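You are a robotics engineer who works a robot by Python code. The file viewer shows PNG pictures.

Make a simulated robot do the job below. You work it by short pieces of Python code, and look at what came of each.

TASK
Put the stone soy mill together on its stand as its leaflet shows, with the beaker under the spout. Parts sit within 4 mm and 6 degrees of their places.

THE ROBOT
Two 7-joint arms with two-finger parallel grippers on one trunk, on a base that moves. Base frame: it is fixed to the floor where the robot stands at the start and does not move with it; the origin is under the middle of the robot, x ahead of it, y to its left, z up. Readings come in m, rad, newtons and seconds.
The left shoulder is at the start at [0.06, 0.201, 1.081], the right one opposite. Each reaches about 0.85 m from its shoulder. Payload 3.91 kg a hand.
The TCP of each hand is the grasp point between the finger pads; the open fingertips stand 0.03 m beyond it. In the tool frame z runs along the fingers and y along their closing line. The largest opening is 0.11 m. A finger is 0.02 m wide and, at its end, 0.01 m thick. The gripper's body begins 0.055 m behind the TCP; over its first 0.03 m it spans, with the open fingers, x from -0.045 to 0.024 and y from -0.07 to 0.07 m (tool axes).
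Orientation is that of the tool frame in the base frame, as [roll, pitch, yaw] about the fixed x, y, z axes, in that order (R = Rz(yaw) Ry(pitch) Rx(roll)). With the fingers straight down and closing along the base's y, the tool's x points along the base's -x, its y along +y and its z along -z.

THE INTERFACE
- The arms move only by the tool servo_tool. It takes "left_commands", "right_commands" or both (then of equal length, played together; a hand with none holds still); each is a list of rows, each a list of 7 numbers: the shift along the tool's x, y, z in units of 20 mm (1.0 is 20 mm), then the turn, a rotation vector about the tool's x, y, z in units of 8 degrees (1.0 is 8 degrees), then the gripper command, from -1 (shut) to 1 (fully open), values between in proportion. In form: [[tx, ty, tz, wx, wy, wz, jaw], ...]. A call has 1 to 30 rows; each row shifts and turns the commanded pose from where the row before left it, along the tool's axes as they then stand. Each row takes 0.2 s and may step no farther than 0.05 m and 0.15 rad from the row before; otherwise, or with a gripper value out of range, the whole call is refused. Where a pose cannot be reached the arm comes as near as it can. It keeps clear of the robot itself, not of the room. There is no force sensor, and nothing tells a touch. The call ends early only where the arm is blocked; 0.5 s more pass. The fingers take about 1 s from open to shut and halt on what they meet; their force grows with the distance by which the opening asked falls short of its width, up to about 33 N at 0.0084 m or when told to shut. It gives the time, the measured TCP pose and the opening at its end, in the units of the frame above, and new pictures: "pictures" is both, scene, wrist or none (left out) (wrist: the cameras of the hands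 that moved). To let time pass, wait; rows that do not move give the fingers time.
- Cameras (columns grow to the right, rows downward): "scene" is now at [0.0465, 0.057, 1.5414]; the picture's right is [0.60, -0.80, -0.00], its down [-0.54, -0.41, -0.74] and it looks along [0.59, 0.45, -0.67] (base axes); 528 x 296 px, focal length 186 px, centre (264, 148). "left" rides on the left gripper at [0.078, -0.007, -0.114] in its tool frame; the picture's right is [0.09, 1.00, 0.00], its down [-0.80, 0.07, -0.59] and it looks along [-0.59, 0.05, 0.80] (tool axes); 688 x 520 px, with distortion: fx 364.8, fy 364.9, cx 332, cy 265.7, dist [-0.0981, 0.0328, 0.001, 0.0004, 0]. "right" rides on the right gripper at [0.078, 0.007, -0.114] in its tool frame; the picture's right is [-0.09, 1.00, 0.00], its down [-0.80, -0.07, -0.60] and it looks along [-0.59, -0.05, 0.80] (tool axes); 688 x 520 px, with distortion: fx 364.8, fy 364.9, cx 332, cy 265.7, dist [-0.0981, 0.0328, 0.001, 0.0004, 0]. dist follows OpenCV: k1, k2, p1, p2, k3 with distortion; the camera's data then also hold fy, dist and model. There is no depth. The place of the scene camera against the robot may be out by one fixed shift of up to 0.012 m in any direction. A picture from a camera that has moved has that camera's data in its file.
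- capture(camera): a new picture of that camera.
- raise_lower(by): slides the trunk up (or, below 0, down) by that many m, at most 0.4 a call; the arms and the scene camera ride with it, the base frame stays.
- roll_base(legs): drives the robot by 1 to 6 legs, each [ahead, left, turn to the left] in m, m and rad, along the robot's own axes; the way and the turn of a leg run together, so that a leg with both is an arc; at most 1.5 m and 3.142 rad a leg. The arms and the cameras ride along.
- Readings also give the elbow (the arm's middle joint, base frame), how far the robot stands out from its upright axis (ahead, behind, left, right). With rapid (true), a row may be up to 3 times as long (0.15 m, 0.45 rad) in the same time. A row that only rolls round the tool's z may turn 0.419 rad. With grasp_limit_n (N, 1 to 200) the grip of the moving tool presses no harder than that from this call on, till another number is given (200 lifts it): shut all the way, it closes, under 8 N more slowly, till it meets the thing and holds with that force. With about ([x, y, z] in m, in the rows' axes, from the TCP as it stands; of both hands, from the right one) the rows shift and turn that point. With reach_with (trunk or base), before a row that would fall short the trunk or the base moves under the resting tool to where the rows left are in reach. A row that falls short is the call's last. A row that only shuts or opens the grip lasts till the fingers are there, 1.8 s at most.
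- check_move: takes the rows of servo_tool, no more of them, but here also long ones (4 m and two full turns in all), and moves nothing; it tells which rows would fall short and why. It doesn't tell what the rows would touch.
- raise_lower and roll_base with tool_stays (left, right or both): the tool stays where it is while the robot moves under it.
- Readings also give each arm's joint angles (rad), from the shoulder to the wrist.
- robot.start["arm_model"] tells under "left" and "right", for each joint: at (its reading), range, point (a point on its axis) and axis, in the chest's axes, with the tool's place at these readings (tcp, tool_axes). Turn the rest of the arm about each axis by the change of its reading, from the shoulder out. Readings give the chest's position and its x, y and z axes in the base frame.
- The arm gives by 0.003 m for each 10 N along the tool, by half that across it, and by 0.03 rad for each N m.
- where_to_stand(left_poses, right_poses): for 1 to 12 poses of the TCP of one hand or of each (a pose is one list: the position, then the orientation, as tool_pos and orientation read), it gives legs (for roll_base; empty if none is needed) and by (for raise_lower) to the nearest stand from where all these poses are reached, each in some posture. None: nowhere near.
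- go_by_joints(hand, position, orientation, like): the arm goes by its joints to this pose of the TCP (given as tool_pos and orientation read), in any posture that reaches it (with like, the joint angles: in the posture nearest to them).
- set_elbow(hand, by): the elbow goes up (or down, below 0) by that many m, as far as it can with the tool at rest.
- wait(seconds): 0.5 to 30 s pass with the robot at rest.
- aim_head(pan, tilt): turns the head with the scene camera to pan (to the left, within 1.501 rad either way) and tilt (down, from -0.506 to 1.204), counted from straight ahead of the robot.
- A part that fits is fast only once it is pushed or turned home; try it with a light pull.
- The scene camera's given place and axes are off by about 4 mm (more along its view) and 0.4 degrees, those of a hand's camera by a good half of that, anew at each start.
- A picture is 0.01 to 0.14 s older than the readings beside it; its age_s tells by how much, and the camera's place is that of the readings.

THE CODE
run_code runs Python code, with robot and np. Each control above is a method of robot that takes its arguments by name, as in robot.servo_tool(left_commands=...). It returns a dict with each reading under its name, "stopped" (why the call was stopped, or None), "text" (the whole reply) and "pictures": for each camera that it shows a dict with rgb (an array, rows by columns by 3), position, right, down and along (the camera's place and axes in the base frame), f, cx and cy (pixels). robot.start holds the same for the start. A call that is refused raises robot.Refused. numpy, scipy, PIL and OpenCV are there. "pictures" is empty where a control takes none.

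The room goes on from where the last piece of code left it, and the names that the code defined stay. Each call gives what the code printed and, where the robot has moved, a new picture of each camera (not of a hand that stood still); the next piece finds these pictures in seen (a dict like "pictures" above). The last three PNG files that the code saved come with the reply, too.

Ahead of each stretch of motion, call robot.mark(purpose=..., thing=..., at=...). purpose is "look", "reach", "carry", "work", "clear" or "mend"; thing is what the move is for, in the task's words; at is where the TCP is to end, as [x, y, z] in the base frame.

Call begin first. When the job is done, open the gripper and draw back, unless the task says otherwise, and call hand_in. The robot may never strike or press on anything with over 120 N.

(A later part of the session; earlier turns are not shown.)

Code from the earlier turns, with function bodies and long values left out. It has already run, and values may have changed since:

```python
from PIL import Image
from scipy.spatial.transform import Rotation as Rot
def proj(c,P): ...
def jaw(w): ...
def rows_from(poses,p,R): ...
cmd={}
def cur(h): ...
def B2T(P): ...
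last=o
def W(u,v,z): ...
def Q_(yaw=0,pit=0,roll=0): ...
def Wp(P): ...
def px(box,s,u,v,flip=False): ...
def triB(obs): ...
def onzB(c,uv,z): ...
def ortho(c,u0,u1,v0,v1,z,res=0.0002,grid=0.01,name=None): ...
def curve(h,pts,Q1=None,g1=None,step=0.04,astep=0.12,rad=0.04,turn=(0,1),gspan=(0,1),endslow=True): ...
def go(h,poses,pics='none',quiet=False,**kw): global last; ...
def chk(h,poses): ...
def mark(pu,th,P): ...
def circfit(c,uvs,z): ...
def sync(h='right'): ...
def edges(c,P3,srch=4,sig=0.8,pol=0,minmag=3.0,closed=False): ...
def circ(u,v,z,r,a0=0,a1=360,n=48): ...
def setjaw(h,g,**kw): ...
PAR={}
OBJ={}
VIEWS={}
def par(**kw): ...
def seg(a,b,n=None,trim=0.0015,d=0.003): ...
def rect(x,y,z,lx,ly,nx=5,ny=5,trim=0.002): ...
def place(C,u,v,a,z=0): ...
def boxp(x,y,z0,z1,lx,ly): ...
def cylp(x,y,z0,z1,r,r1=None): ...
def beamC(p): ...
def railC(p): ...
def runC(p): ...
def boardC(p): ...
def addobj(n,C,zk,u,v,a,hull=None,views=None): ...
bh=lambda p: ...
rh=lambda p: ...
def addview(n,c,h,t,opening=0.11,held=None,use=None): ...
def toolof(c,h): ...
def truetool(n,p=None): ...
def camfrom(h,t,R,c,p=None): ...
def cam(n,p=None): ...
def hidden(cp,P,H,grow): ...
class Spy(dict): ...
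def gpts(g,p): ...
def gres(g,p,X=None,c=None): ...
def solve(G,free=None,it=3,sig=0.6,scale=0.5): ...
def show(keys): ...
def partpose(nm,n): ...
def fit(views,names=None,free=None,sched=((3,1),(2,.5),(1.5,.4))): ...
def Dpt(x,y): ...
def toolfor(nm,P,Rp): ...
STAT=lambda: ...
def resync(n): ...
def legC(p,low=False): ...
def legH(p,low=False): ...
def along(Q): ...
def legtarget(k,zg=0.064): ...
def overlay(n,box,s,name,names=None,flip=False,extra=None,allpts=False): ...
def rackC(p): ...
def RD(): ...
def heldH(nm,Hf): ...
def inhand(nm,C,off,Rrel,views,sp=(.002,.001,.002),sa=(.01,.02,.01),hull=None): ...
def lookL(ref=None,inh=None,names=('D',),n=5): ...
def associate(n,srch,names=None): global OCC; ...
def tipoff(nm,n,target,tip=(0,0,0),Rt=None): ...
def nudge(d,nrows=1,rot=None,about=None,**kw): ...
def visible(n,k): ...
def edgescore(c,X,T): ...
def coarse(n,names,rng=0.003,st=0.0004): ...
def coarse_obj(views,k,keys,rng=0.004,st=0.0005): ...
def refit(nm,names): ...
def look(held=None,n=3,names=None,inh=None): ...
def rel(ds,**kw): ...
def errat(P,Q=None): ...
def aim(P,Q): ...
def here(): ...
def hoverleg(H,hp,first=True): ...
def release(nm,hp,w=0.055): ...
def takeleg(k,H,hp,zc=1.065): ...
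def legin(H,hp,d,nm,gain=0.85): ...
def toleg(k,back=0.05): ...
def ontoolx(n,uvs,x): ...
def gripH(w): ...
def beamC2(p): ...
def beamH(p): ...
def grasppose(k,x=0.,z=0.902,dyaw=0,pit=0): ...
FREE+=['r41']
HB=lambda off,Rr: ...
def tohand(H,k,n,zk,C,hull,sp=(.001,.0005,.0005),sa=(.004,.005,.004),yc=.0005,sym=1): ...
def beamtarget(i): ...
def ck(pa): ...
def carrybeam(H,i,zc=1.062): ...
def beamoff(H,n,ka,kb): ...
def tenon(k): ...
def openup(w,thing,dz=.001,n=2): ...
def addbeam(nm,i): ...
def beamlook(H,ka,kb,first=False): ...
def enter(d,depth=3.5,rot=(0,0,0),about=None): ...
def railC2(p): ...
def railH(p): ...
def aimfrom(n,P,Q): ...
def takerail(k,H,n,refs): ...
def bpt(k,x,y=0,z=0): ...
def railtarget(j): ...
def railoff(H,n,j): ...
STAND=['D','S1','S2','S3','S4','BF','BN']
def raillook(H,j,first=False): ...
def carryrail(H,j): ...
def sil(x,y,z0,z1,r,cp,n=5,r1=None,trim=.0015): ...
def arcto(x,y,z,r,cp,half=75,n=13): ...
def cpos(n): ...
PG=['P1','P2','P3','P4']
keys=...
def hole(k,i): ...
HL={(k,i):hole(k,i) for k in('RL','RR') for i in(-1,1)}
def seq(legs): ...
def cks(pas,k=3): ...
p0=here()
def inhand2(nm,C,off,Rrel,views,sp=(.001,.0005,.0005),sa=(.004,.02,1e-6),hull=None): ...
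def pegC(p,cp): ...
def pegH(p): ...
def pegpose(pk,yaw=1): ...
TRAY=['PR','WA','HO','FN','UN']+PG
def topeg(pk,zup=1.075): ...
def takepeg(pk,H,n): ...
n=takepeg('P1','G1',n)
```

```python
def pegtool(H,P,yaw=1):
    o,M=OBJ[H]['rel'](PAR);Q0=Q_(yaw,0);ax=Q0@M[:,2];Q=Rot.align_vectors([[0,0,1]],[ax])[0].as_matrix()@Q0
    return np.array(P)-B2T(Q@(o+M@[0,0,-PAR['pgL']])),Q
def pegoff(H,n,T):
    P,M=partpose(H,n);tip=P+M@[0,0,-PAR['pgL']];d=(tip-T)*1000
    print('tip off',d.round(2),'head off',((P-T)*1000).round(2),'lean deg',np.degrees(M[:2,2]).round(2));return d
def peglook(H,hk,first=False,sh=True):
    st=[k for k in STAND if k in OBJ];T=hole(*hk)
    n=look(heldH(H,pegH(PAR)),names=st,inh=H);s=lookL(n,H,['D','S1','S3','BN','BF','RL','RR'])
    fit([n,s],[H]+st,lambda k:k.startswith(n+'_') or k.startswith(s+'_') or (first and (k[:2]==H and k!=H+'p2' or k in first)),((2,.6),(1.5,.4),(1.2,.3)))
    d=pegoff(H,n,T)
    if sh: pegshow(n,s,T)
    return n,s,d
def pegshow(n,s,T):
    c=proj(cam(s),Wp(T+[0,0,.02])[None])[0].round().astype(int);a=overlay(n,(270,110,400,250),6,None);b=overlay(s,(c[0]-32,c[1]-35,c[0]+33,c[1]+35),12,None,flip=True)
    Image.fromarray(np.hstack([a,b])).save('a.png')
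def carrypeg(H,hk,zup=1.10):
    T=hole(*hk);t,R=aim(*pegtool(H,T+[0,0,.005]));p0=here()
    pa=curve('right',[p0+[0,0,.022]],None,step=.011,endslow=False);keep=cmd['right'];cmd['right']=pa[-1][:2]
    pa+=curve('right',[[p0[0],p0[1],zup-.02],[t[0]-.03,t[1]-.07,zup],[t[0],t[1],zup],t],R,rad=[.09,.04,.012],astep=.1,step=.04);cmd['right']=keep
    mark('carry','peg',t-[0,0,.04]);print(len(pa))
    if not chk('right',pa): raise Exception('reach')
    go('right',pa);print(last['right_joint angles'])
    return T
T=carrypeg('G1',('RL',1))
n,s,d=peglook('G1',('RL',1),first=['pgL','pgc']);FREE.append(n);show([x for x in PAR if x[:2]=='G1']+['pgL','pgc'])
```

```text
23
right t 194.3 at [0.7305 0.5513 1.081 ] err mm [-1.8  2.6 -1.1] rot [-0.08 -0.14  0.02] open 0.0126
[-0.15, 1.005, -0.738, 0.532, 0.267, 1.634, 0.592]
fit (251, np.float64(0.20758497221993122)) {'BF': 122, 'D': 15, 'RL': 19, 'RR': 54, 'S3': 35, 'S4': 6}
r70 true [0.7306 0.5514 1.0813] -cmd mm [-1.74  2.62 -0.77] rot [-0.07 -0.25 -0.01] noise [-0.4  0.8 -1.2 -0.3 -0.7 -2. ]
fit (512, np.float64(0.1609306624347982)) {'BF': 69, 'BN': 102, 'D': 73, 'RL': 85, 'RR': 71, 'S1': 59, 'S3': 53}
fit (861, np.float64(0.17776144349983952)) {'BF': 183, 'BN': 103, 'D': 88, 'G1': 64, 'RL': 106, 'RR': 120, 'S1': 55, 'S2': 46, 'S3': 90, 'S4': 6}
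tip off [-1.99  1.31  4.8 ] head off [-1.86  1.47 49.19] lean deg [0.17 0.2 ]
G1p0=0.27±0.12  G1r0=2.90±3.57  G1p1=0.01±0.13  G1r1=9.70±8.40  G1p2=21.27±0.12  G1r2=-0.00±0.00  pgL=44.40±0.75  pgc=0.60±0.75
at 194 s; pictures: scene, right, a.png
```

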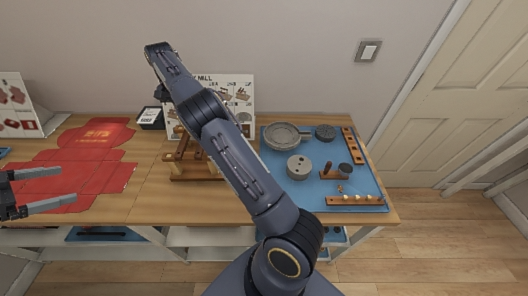

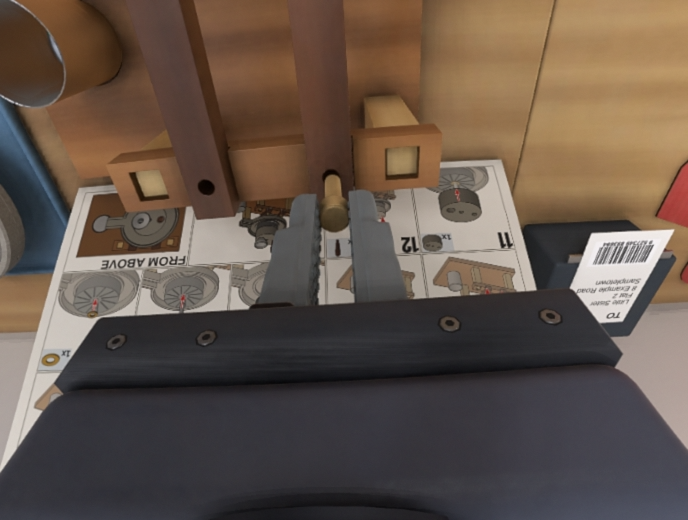

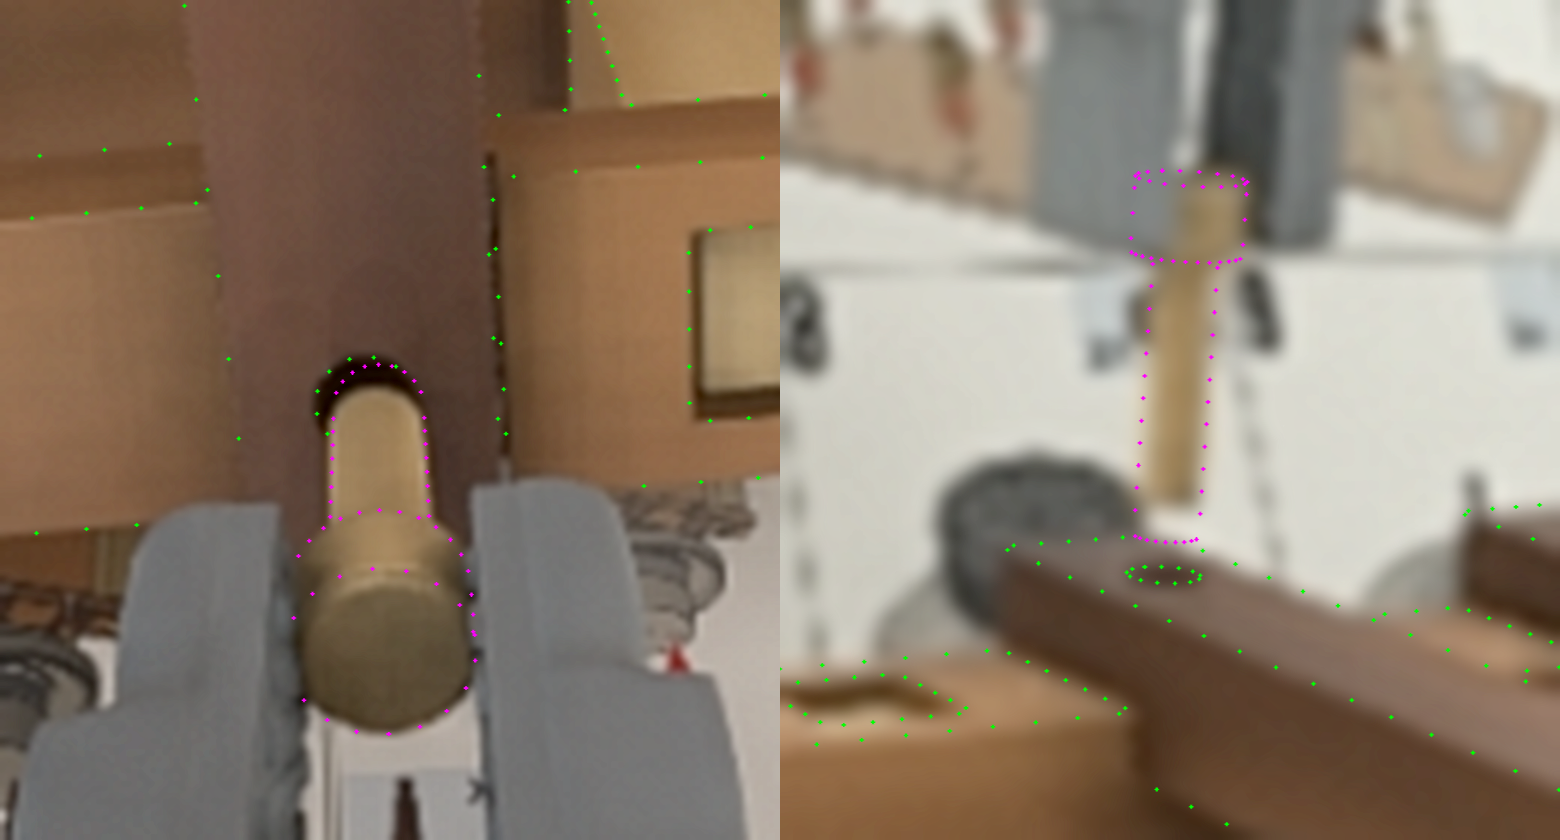

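```python
par(pgL=(.0405,.002),pgc=(.0004,.0003),pgt=(.0008,.0004))
def pegC(p,cp): 
    h=p['pgh'];L=p['pgL'];a0=np.degrees(np.arctan2(cp[1],cp[0]))
    return [circ(0,0,-p['pgt']*.5,p['pgR'],a0+110,a0+250,9)]+sil(0,0,-h,0,p['pgR'],cp,3)+sil(0,0,-L+.002,-h,p['pgr'],cp,12)+[arcto(0,0,-h,p['pgR'],cp),arcto(0,0,-L+p['pgc'],p['pgr'],cp,60,9)]
o,M=OBJ['G1']['rel'](PAR);only=OBJ['G1']['only'];y=np.array([0,1.,0]);z=M[:,2].copy();z[1]=0;z/=np.linalg.norm(z)
inhand2('G1',pegC,o,np.c_[np.cross(y,z),y,z],only,hull=pegH)
fr=['pgL','pgr','RLu','RLv','RLa','RRu','RRv','RRa','BFu','BFv','BFa']
fit([n,s,'r67','r69'],['G1']+STAND,lambda k:k.startswith((n+'_',s+'_','r67_')) or (k[:2]=='G1' and k!='G1p2') or k in fr,((2,.6),(1.5,.4),(1.2,.3)))
show([x for x in PAR if x[:2]=='G1']+fr);T=hole('RL',1);d=pegoff('G1',n,T);pegshow(n,s,T)
for k,j in(('RL',1),('RR',-1)):
    c,Rr,a,b=railtarget(j);print(k,(hole(k,-1)-a)*1000,(hole(k,1)-b)*1000)
overlay(n,(0,0,688,330),2.3,'b.png')
```

```text
fit (1075, np.float64(0.17134592398980472)) {'BF': 193, 'BN': 169, 'D': 106, 'G1': 78, 'RL': 156, 'RR': 161, 'S1': 55, 'S2': 46, 'S3': 96, 'S4': 15}
G1p0=0.24±0.12  G1r0=2.90±3.54  G1p1=-0.05±0.11  G1r1=-8.81±7.80  G1p2=21.27±0.12  G1r2=-0.00±0.00  pgL=39.80±0.40  pgr=4.02±0.08  RLu=657.20±0.12  RLv=548.90±0.08  RLa=0.91±0.07  RRu=658.44±0.11  RRv=478.63±0.08  RRa=0.91±0.06  BFu=733.15±0.11  BFv=515.49±0.10  BFa=91.07±0.06
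tip off [-1.26  1.2   9.36] head off [-1.45  1.35 49.16] lean deg [-0.27  0.2 ]
RL [-0.0768 -0.1601 -0.0601] [-0.3052 -0.3879 -0.0601]
RR [ 0.0282 -0.4499 -0.0601] [-0.3688 -0.6739 -0.0601]
at 194 s; pictures: a.png, b.png
```

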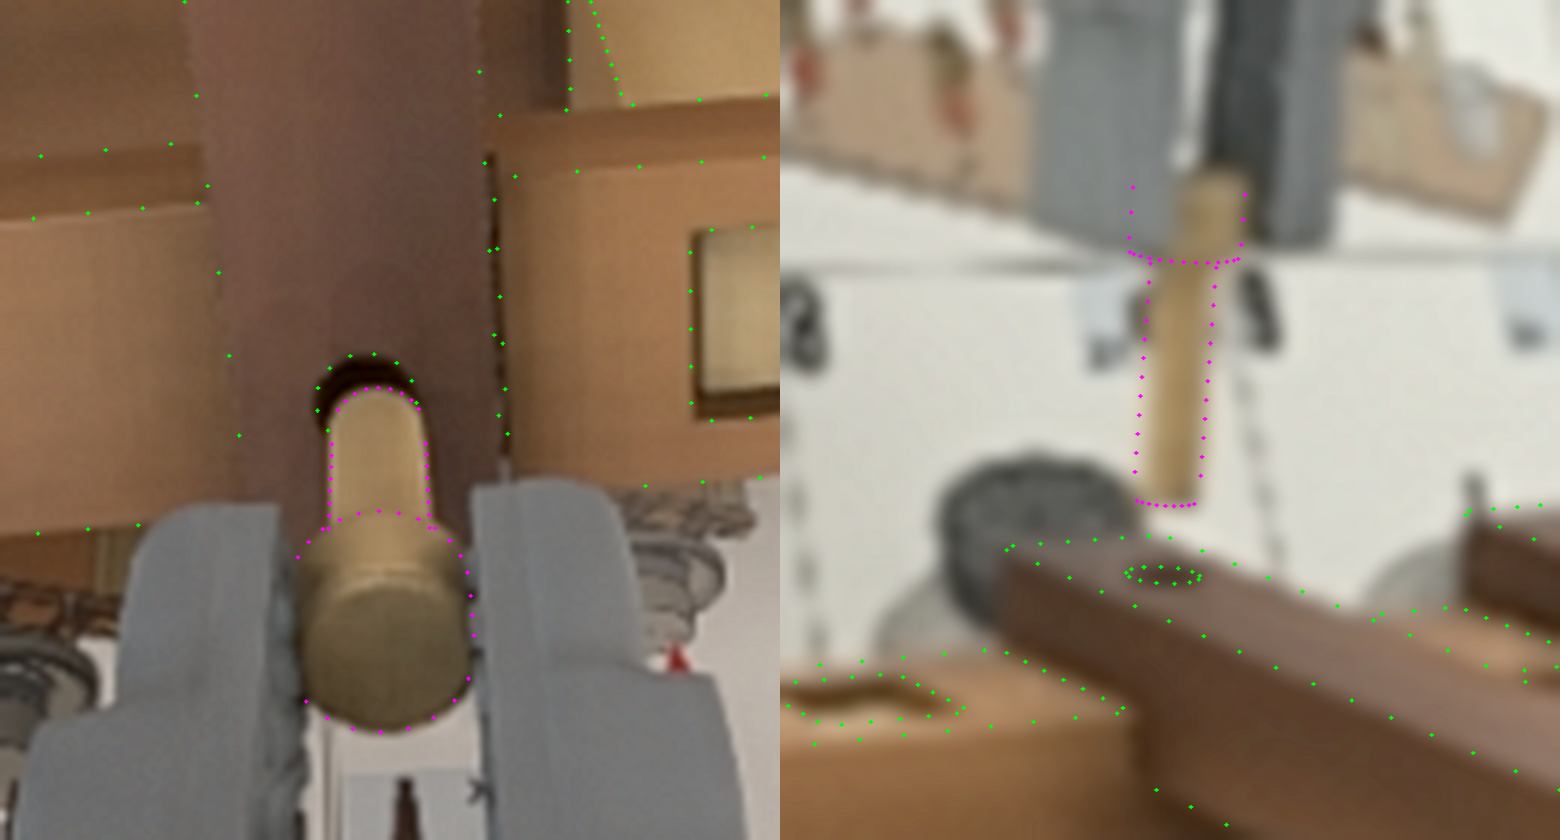

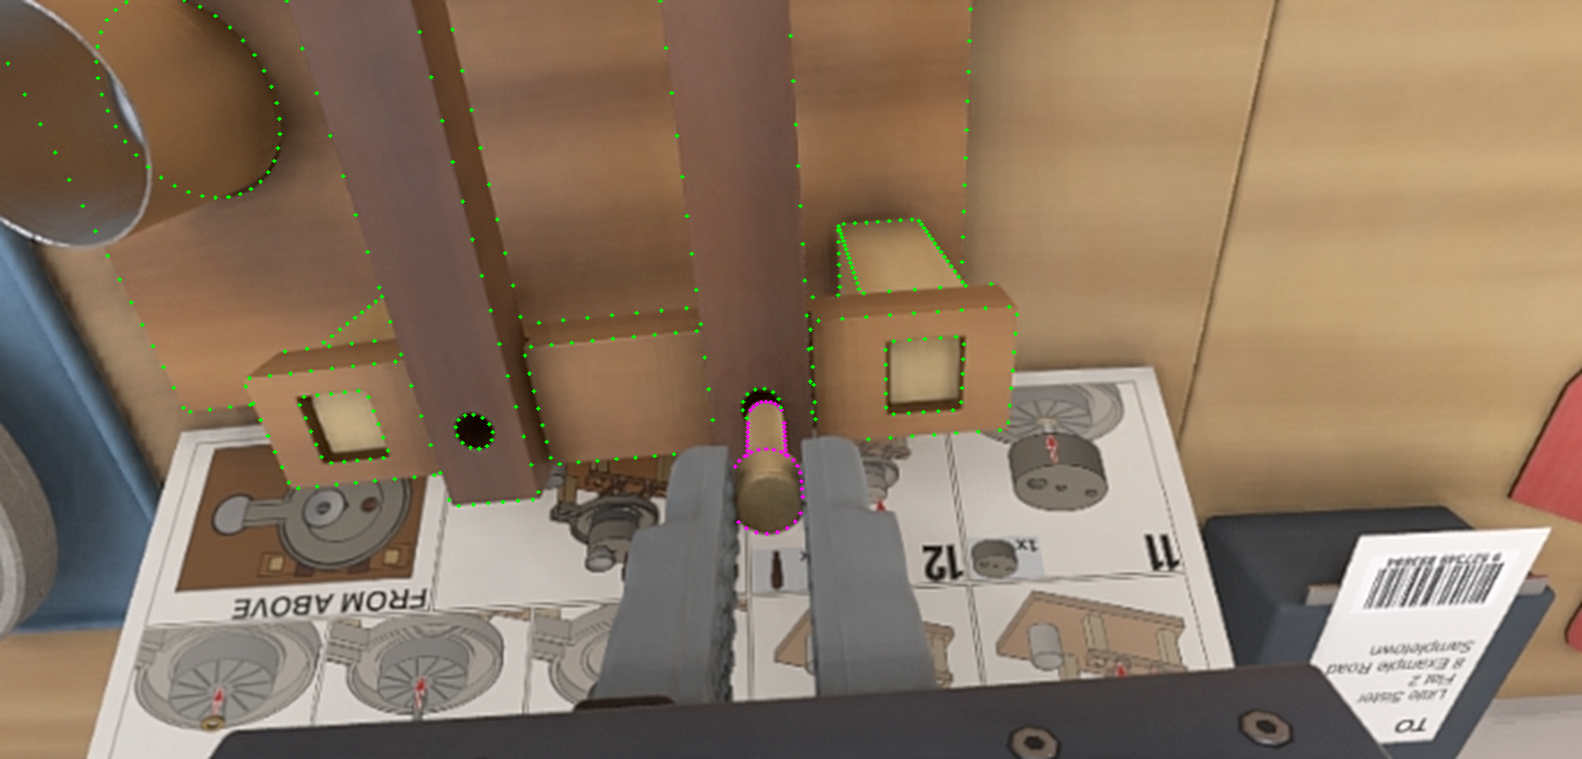

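```python
rel([[.9,-.85,-3],[.9,-.85,-6],[.9,-.85,-7.4]])
n,s,d=peglook('G1',('RL',1));FREE.append(n)
```

```text
right t 195.3 at [0.7332 0.5511 1.0738] err mm [-0.   3.2 -0.9] rot [-0.08 -0.2   0.02] open 0.0126
fit (252, np.float64(0.1971638193071062)) {'BF': 121, 'D': 15, 'RL': 20, 'RR': 54, 'S3': 36, 'S4': 6}
r71 true [0.7331 0.551  1.0743] -cmd mm [-0.13  3.05 -0.44] rot [-0.17 -0.24  0.1 ] noise [ 0.1  0.9  0.9 -1.1  0.  -1. ]
fit (508, np.float64(0.16403717796873238)) {'BF': 73, 'BN': 101, 'D': 72, 'RL': 80, 'RR': 73, 'S1': 58, 'S3': 51}
fit (873, np.float64(0.1771701144514682)) {'BF': 193, 'BN': 100, 'D': 86, 'G1': 67, 'RL': 107, 'RR': 128, 'S1': 53, 'S2': 44, 'S3': 89, 'S4': 6}
tip off [1.02 0.57 2.33] head off [ 0.78  0.76 42.13] lean deg [-0.34  0.28]
at 195 s; pictures: scene, right, a.png
```

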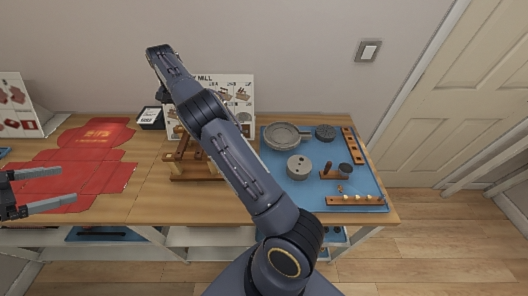

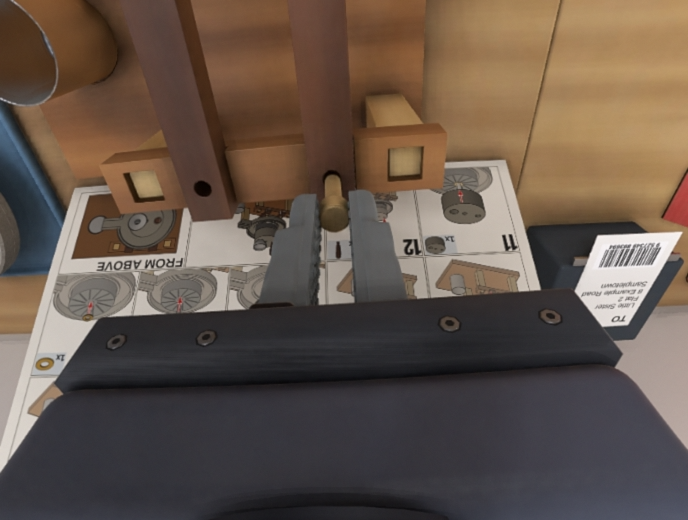

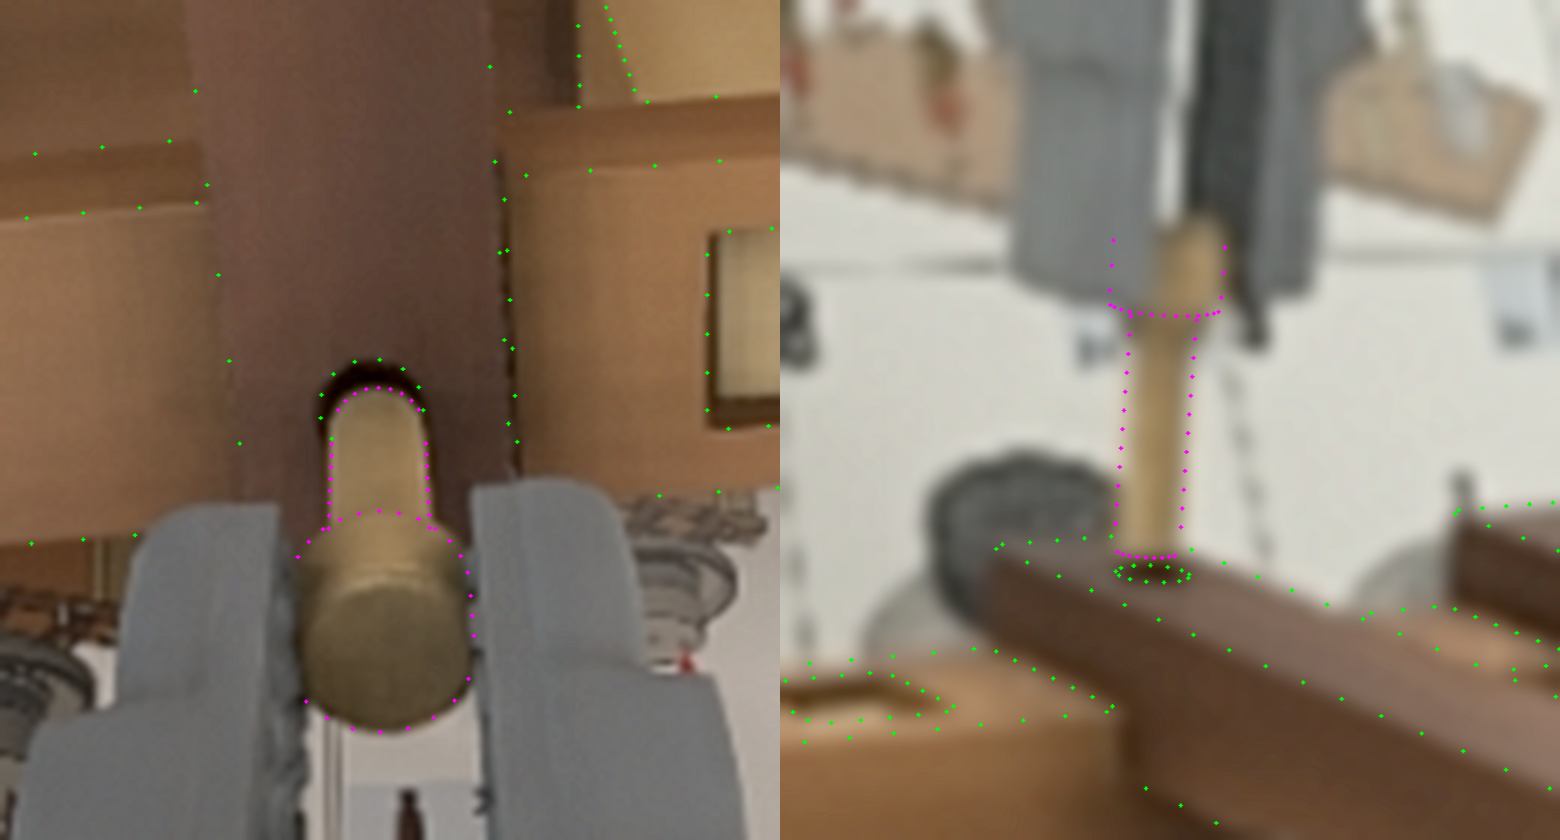

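```python
rel([[-.7,-.45,-.6],[-.7,-.45,-1.6],[-.7,-.45,-3],[-.7,-.45,-5]])
n,s,d=peglook('G1',('RL',1))
```

```text
right t 197.0 at [0.733  0.549  1.0681] err mm [ 0.4  1.5 -1.6] rot [-0.08 -0.2   0.02] open 0.0126
fit (235, np.float64(0.22046965073626484)) {'BF': 117, 'D': 16, 'RL': 13, 'RR': 53, 'S3': 36}
r72 true [0.7322 0.5497 1.0692] -cmd mm [-0.39  2.24 -0.54] rot [-0.21 -0.18  0.09] noise [-0.2  0.6 -0.3 -1.8  0.7  0.8]
fit (509, np.float64(0.18939364728407918)) {'BF': 75, 'BN': 100, 'D': 71, 'RL': 78, 'RR': 72, 'S1': 61, 'S3': 52}
fit (838, np.float64(0.19333763422470363)) {'BF': 196, 'BN': 100, 'D': 87, 'G1': 46, 'RL': 95, 'RR': 123, 'S1': 57, 'S2': 45, 'S3': 89}
tip off [ 0.01 -0.75 -2.83] head off [-0.18 -0.53 36.97] lean deg [-0.28  0.32]
at 197 s; pictures: scene, right, a.png
```

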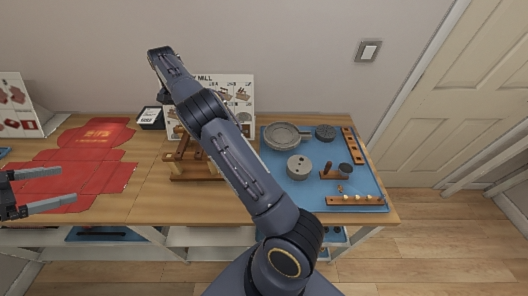

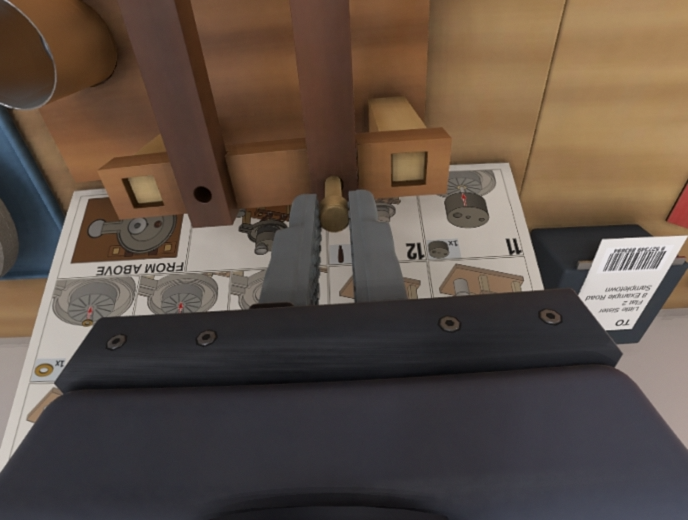

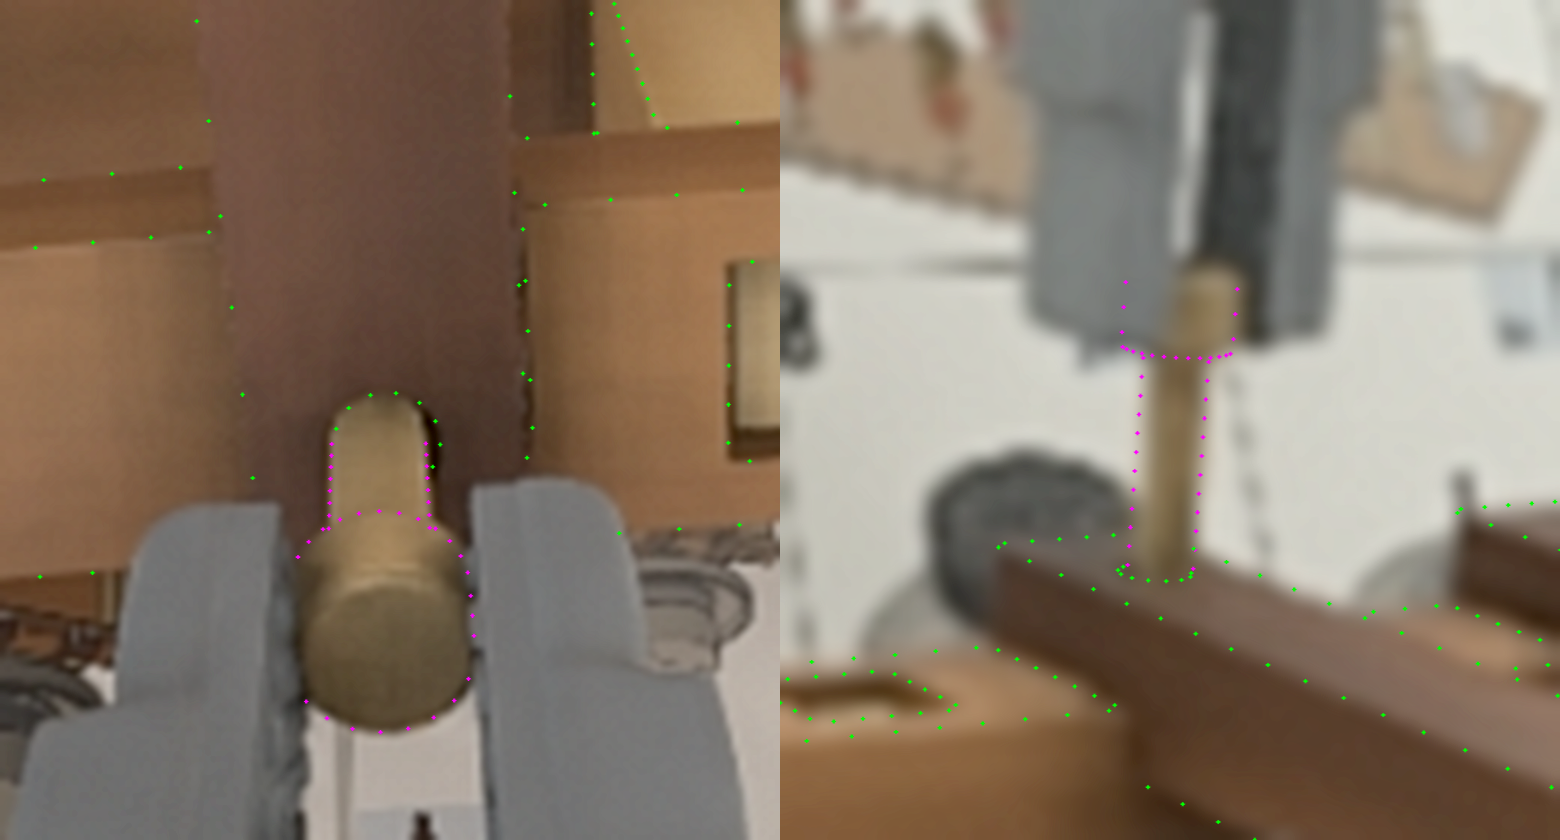

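```python
rel([[.1,.4,-4],[.2,.8,-9],[.2,.8,-13.5],[.2,.8,-16],[.2,.8,-18],[.2,.8,-20.5]])
n,s,d=peglook('G1',('RL',1))
```

```text
right t 198.8 at [0.7323 0.5491 1.0477] err mm [-0.5  0.9 -1.5] rot [-0.08 -0.2   0.02] open 0.0126
fit (235, np.float64(0.19326836706424358)) {'BF': 117, 'D': 14, 'RL': 11, 'RR': 55, 'S3': 38}
r73 true [0.733  0.5501 1.049 ] -cmd mm [ 0.21  1.83 -0.25] rot [-0.18 -0.16  0.1 ] noise [-0.8  1.1  0.1 -1.3  1.5  1.2]
fit (505, np.float64(0.17855262432884852)) {'BF': 71, 'BN': 99, 'D': 74, 'RL': 78, 'RR': 72, 'S1': 59, 'S3': 52}
fit (794, np.float64(0.1766910946666192)) {'BF': 195, 'BN': 98, 'D': 86, 'G1': 15, 'RL': 92, 'RR': 123, 'S1': 56, 'S2': 39, 'S3': 90}
tip off [  0.79  -0.31 -23.03] head off [ 0.62 -0.11 16.77] lean deg [-0.26  0.29]
at 199 s; pictures: scene, right, a.png
```

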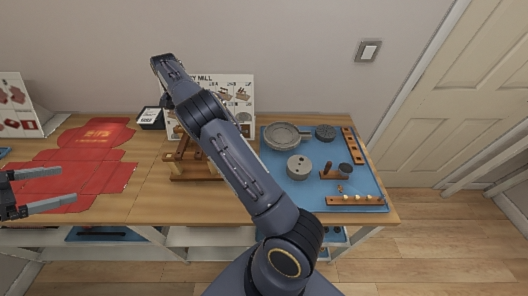

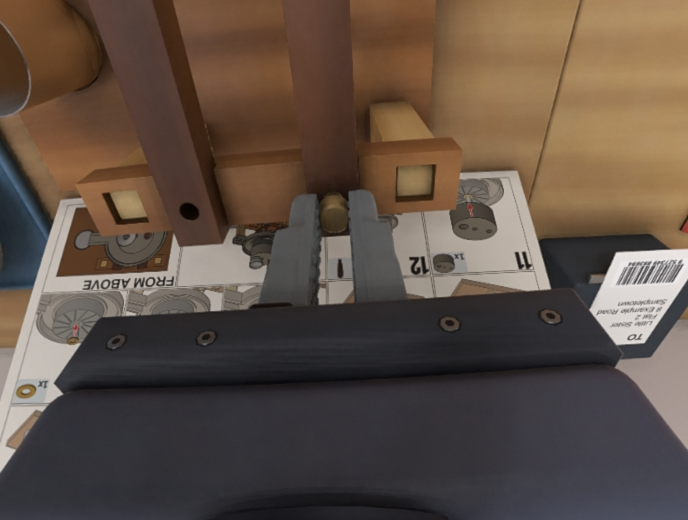

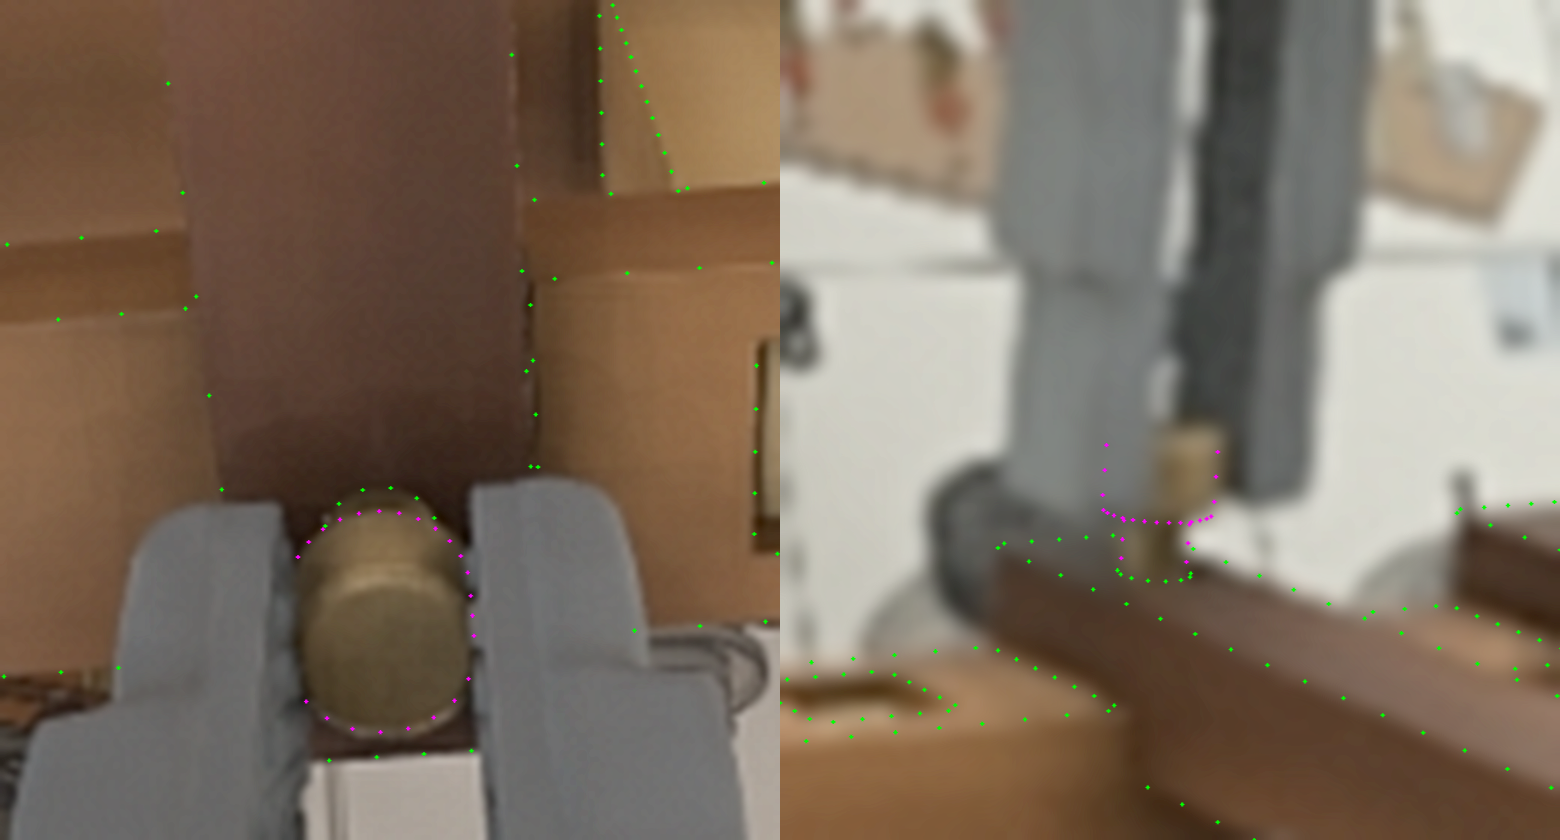

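```python
mark('work','peg',here()-[0,0,.008])
rel([[-.3,.2,-4],[-.3,.2,-8],[-.3,.2,-11],[-.3,.2,-13.5]])
n,s,d=peglook('G1',('RL',1))
```

```text
right t 199.7 at [0.7331 0.5502 1.0425] err mm [0.7 1.7 6.8] rot [ 0.11 -0.6   0.13] open 0.0126
fit (239, np.float64(0.18621320327983176)) {'BF': 119, 'D': 15, 'RL': 12, 'RR': 55, 'S3': 38}
r74 true [0.7317 0.5499 1.0423] -cmd mm [-0.71  1.42  6.55] rot [ 0.11 -0.48  0.13] noise [ 0.8  0.   0.9  0.7  1.4 -0.5]
fit (495, np.float64(0.17626655792933704)) {'BF': 72, 'BN': 100, 'D': 71, 'RL': 66, 'RR': 74, 'S1': 58, 'S3': 54}
fit (780, np.float64(0.17681496589039736)) {'BF': 191, 'BN': 99, 'D': 87, 'RL': 87, 'RR': 126, 'S1': 55, 'S2': 41, 'S3': 94}
tip off [ -0.08  -0.21 -29.73] head off [-0.49 -0.21 10.06] lean deg [-0.59  0.  ]
at 200 s; pictures: scene, right, a.png
```

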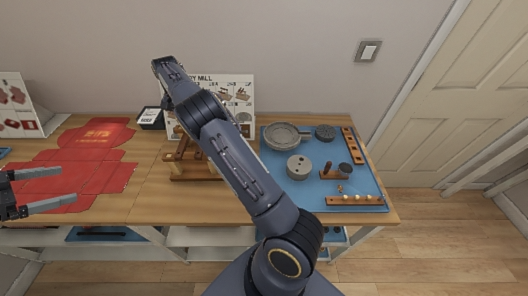

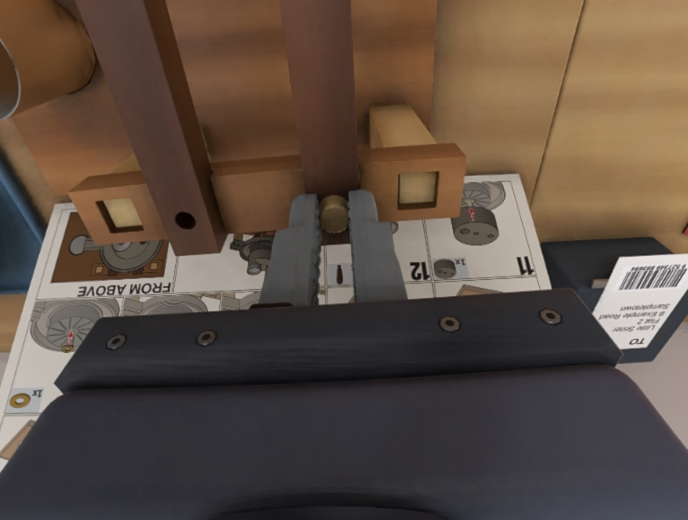

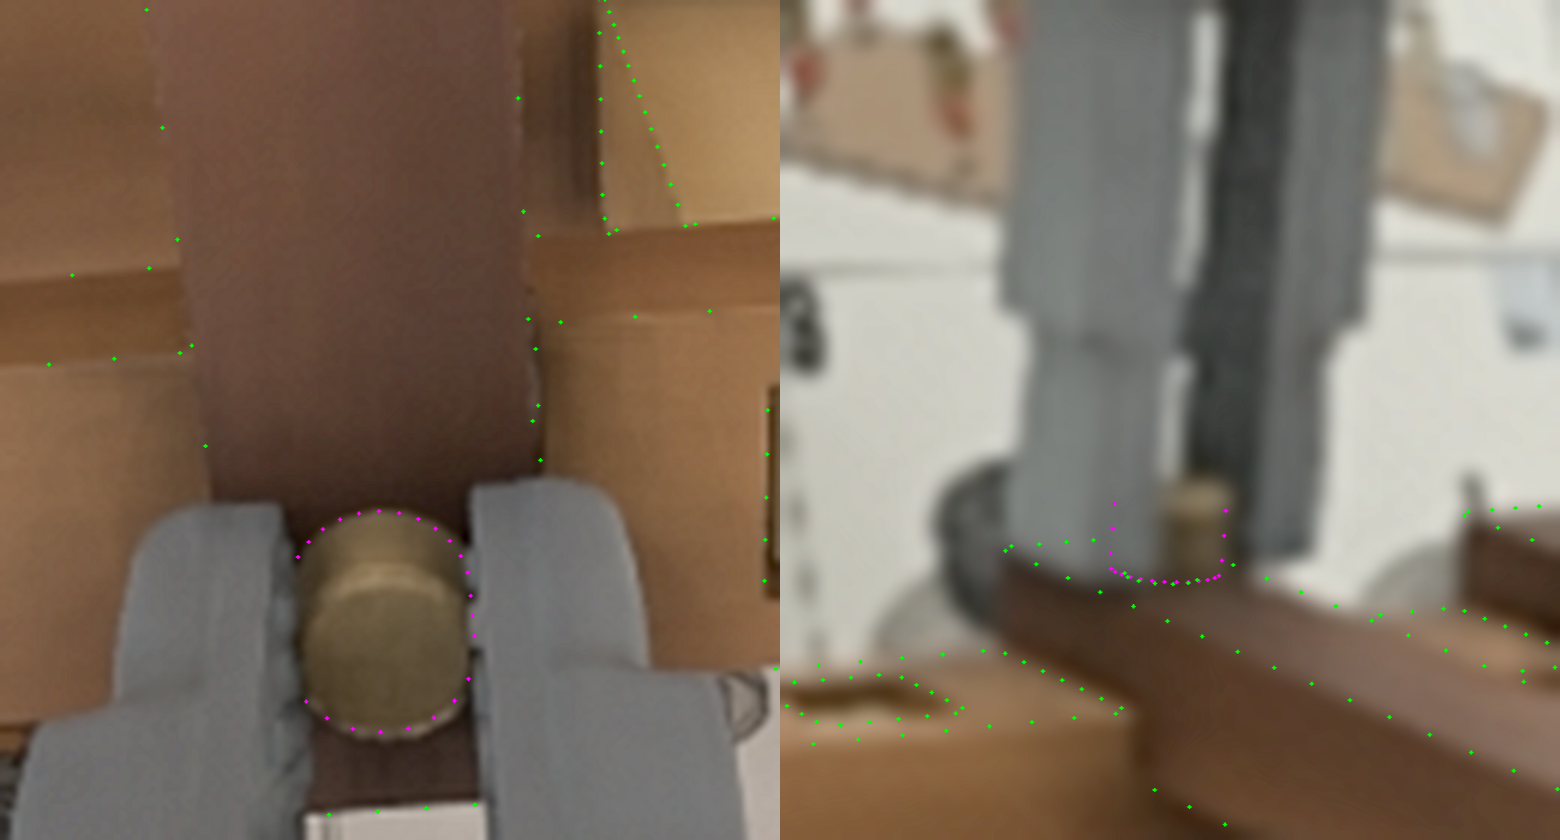

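```python
rel([[0,0,5],[0,0,9.3]])
n,s,d=peglook('G1',('RL',1))
```

```text
right t 200.6 at [0.7314 0.5485 1.0453] err mm [-1.   0.   0.3] rot [-0.2  -0.2   0.08] open 0.0126
fit (240, np.float64(0.2068496810078691)) {'BF': 120, 'D': 15, 'RL': 13, 'RR': 52, 'S3': 40}
r75 true [0.7319 0.55   1.0456] -cmd mm [-0.52  1.53  0.61] rot [-0.17 -0.16  0.02] noise [-0.4 -0.6  0.6 -0.1  2.8 -1.3]
fit (495, np.float64(0.1786125119414455)) {'BF': 73, 'BN': 100, 'D': 72, 'RL': 69, 'RR': 70, 'S1': 58, 'S3': 53}
fit (789, np.float64(0.17839887678619062)) {'BF': 190, 'BN': 103, 'D': 87, 'G1': 8, 'RL': 88, 'RR': 123, 'S1': 56, 'S2': 41, 'S3': 93}
tip off [ -0.24  -0.4  -26.37] head off [-0.43 -0.2  13.43] lean deg [-0.27  0.29]
at 201 s; pictures: scene, right, a.png
```

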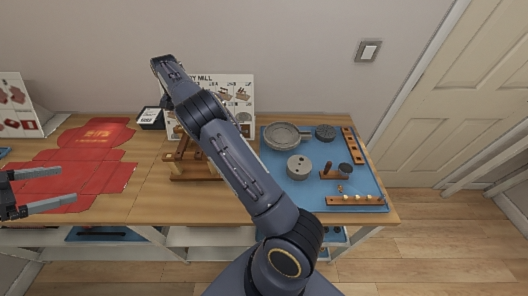

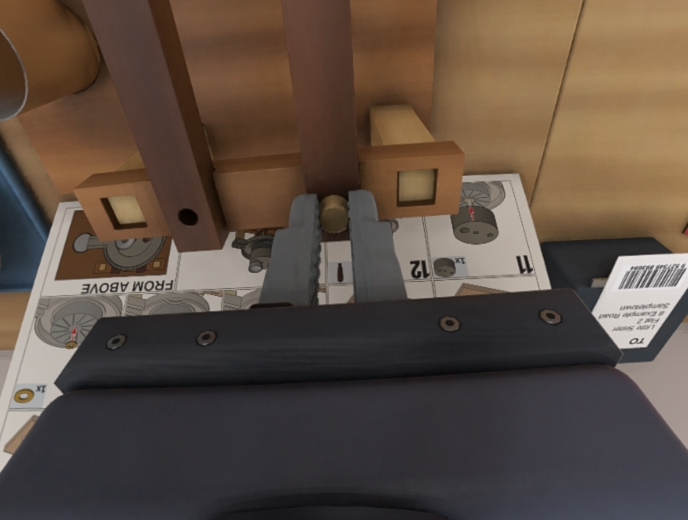

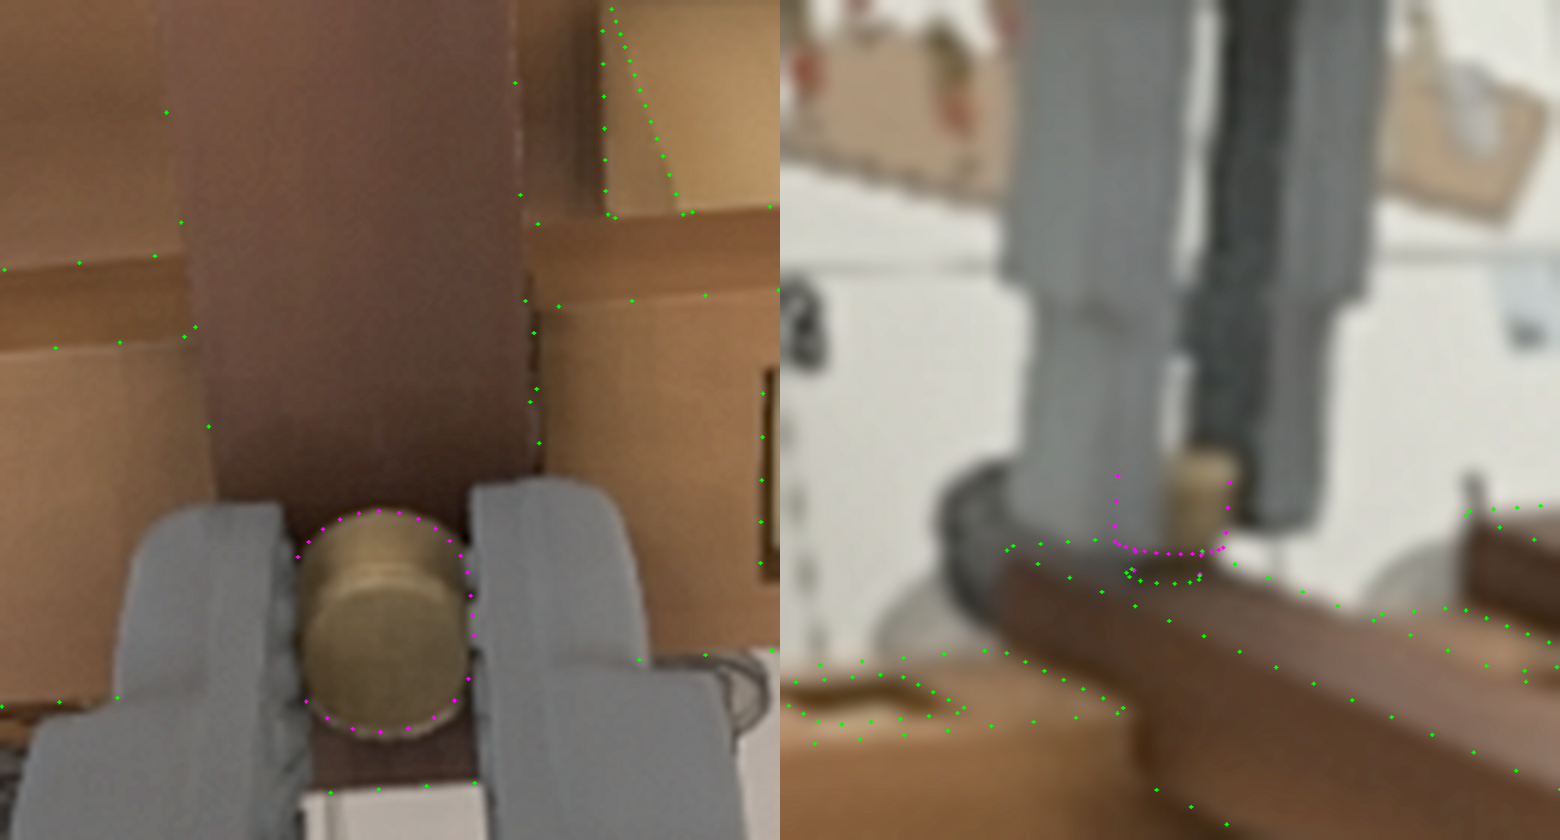

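```python
rel([[0,0,-3.5],[0,0,-8],[0,0,-12],[0,0,-15],[0,0,-15]])
n,s,d=peglook('G1',('RL',1),sh=False)
rel([[0,0,7],[0,0,12],[0,0,14.3]])
n,s,d=peglook('G1',('RL',1))
```

```text
right t 201.7 at [0.7311 0.5489 1.0411] err mm [-1.3  0.4 11.1] rot [ 0.11 -0.82  0.19] open 0.0127
fit (240, np.float64(0.2029668141396646)) {'BF': 118, 'D': 15, 'RL': 13, 'RR': 56, 'S3': 38}
r76 true [0.7319 0.55   1.0412] -cmd mm [-0.59  1.52 11.22] rot [ 0.11 -0.67  0.08] noise [ 0.3  0.  -0.6  0.5  2.2 -1.6]
fit (491, np.float64(0.17887592236911853)) {'BF': 70, 'BN': 96, 'D': 73, 'RL': 68, 'RR': 73, 'S1': 59, 'S3': 52}
fit (775, np.float64(0.18109218147396317)) {'BF': 186, 'BN': 99, 'D': 87, 'RL': 87, 'RR': 126, 'S1': 57, 'S2': 42, 'S3': 91}
tip off [  0.22  -0.11 -30.75] head off [-0.31 -0.11  9.05] lean deg [-0.78 -0.01]
right t 202.6 at [0.7319 0.5503 1.0432] err mm [-0.5  1.9 -1.1] rot [-0.08 -0.2   0.19] open 0.0126
fit (238, np.float64(0.21993160900430528)) {'BF': 120, 'D': 14, 'RL': 13, 'RR': 54, 'S3': 37}
r77 true [0.7323 0.5506 1.0447] -cmd mm [-0.18  2.1   0.41] rot [-0.11 -0.13 -0.04] noise [-0.1 -1.1  0.1  1.   2.9 -2. ]
fit (495, np.float64(0.17356497466936066)) {'BF': 73, 'BN': 100, 'D': 73, 'RL': 67, 'RR': 73, 'S1': 58, 'S3': 51}
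fit (782, np.float64(0.19131972962439497)) {'BF': 187, 'BN': 101, 'D': 88, 'G1': 9, 'RL': 88, 'RR': 125, 'S1': 54, 'S2': 40, 'S3': 90}
tip off [  0.06   0.23 -27.27] head off [-0.1   0.39 12.52] lean deg [-0.24  0.23]
at 203 s; pictures: scene, a.png
```

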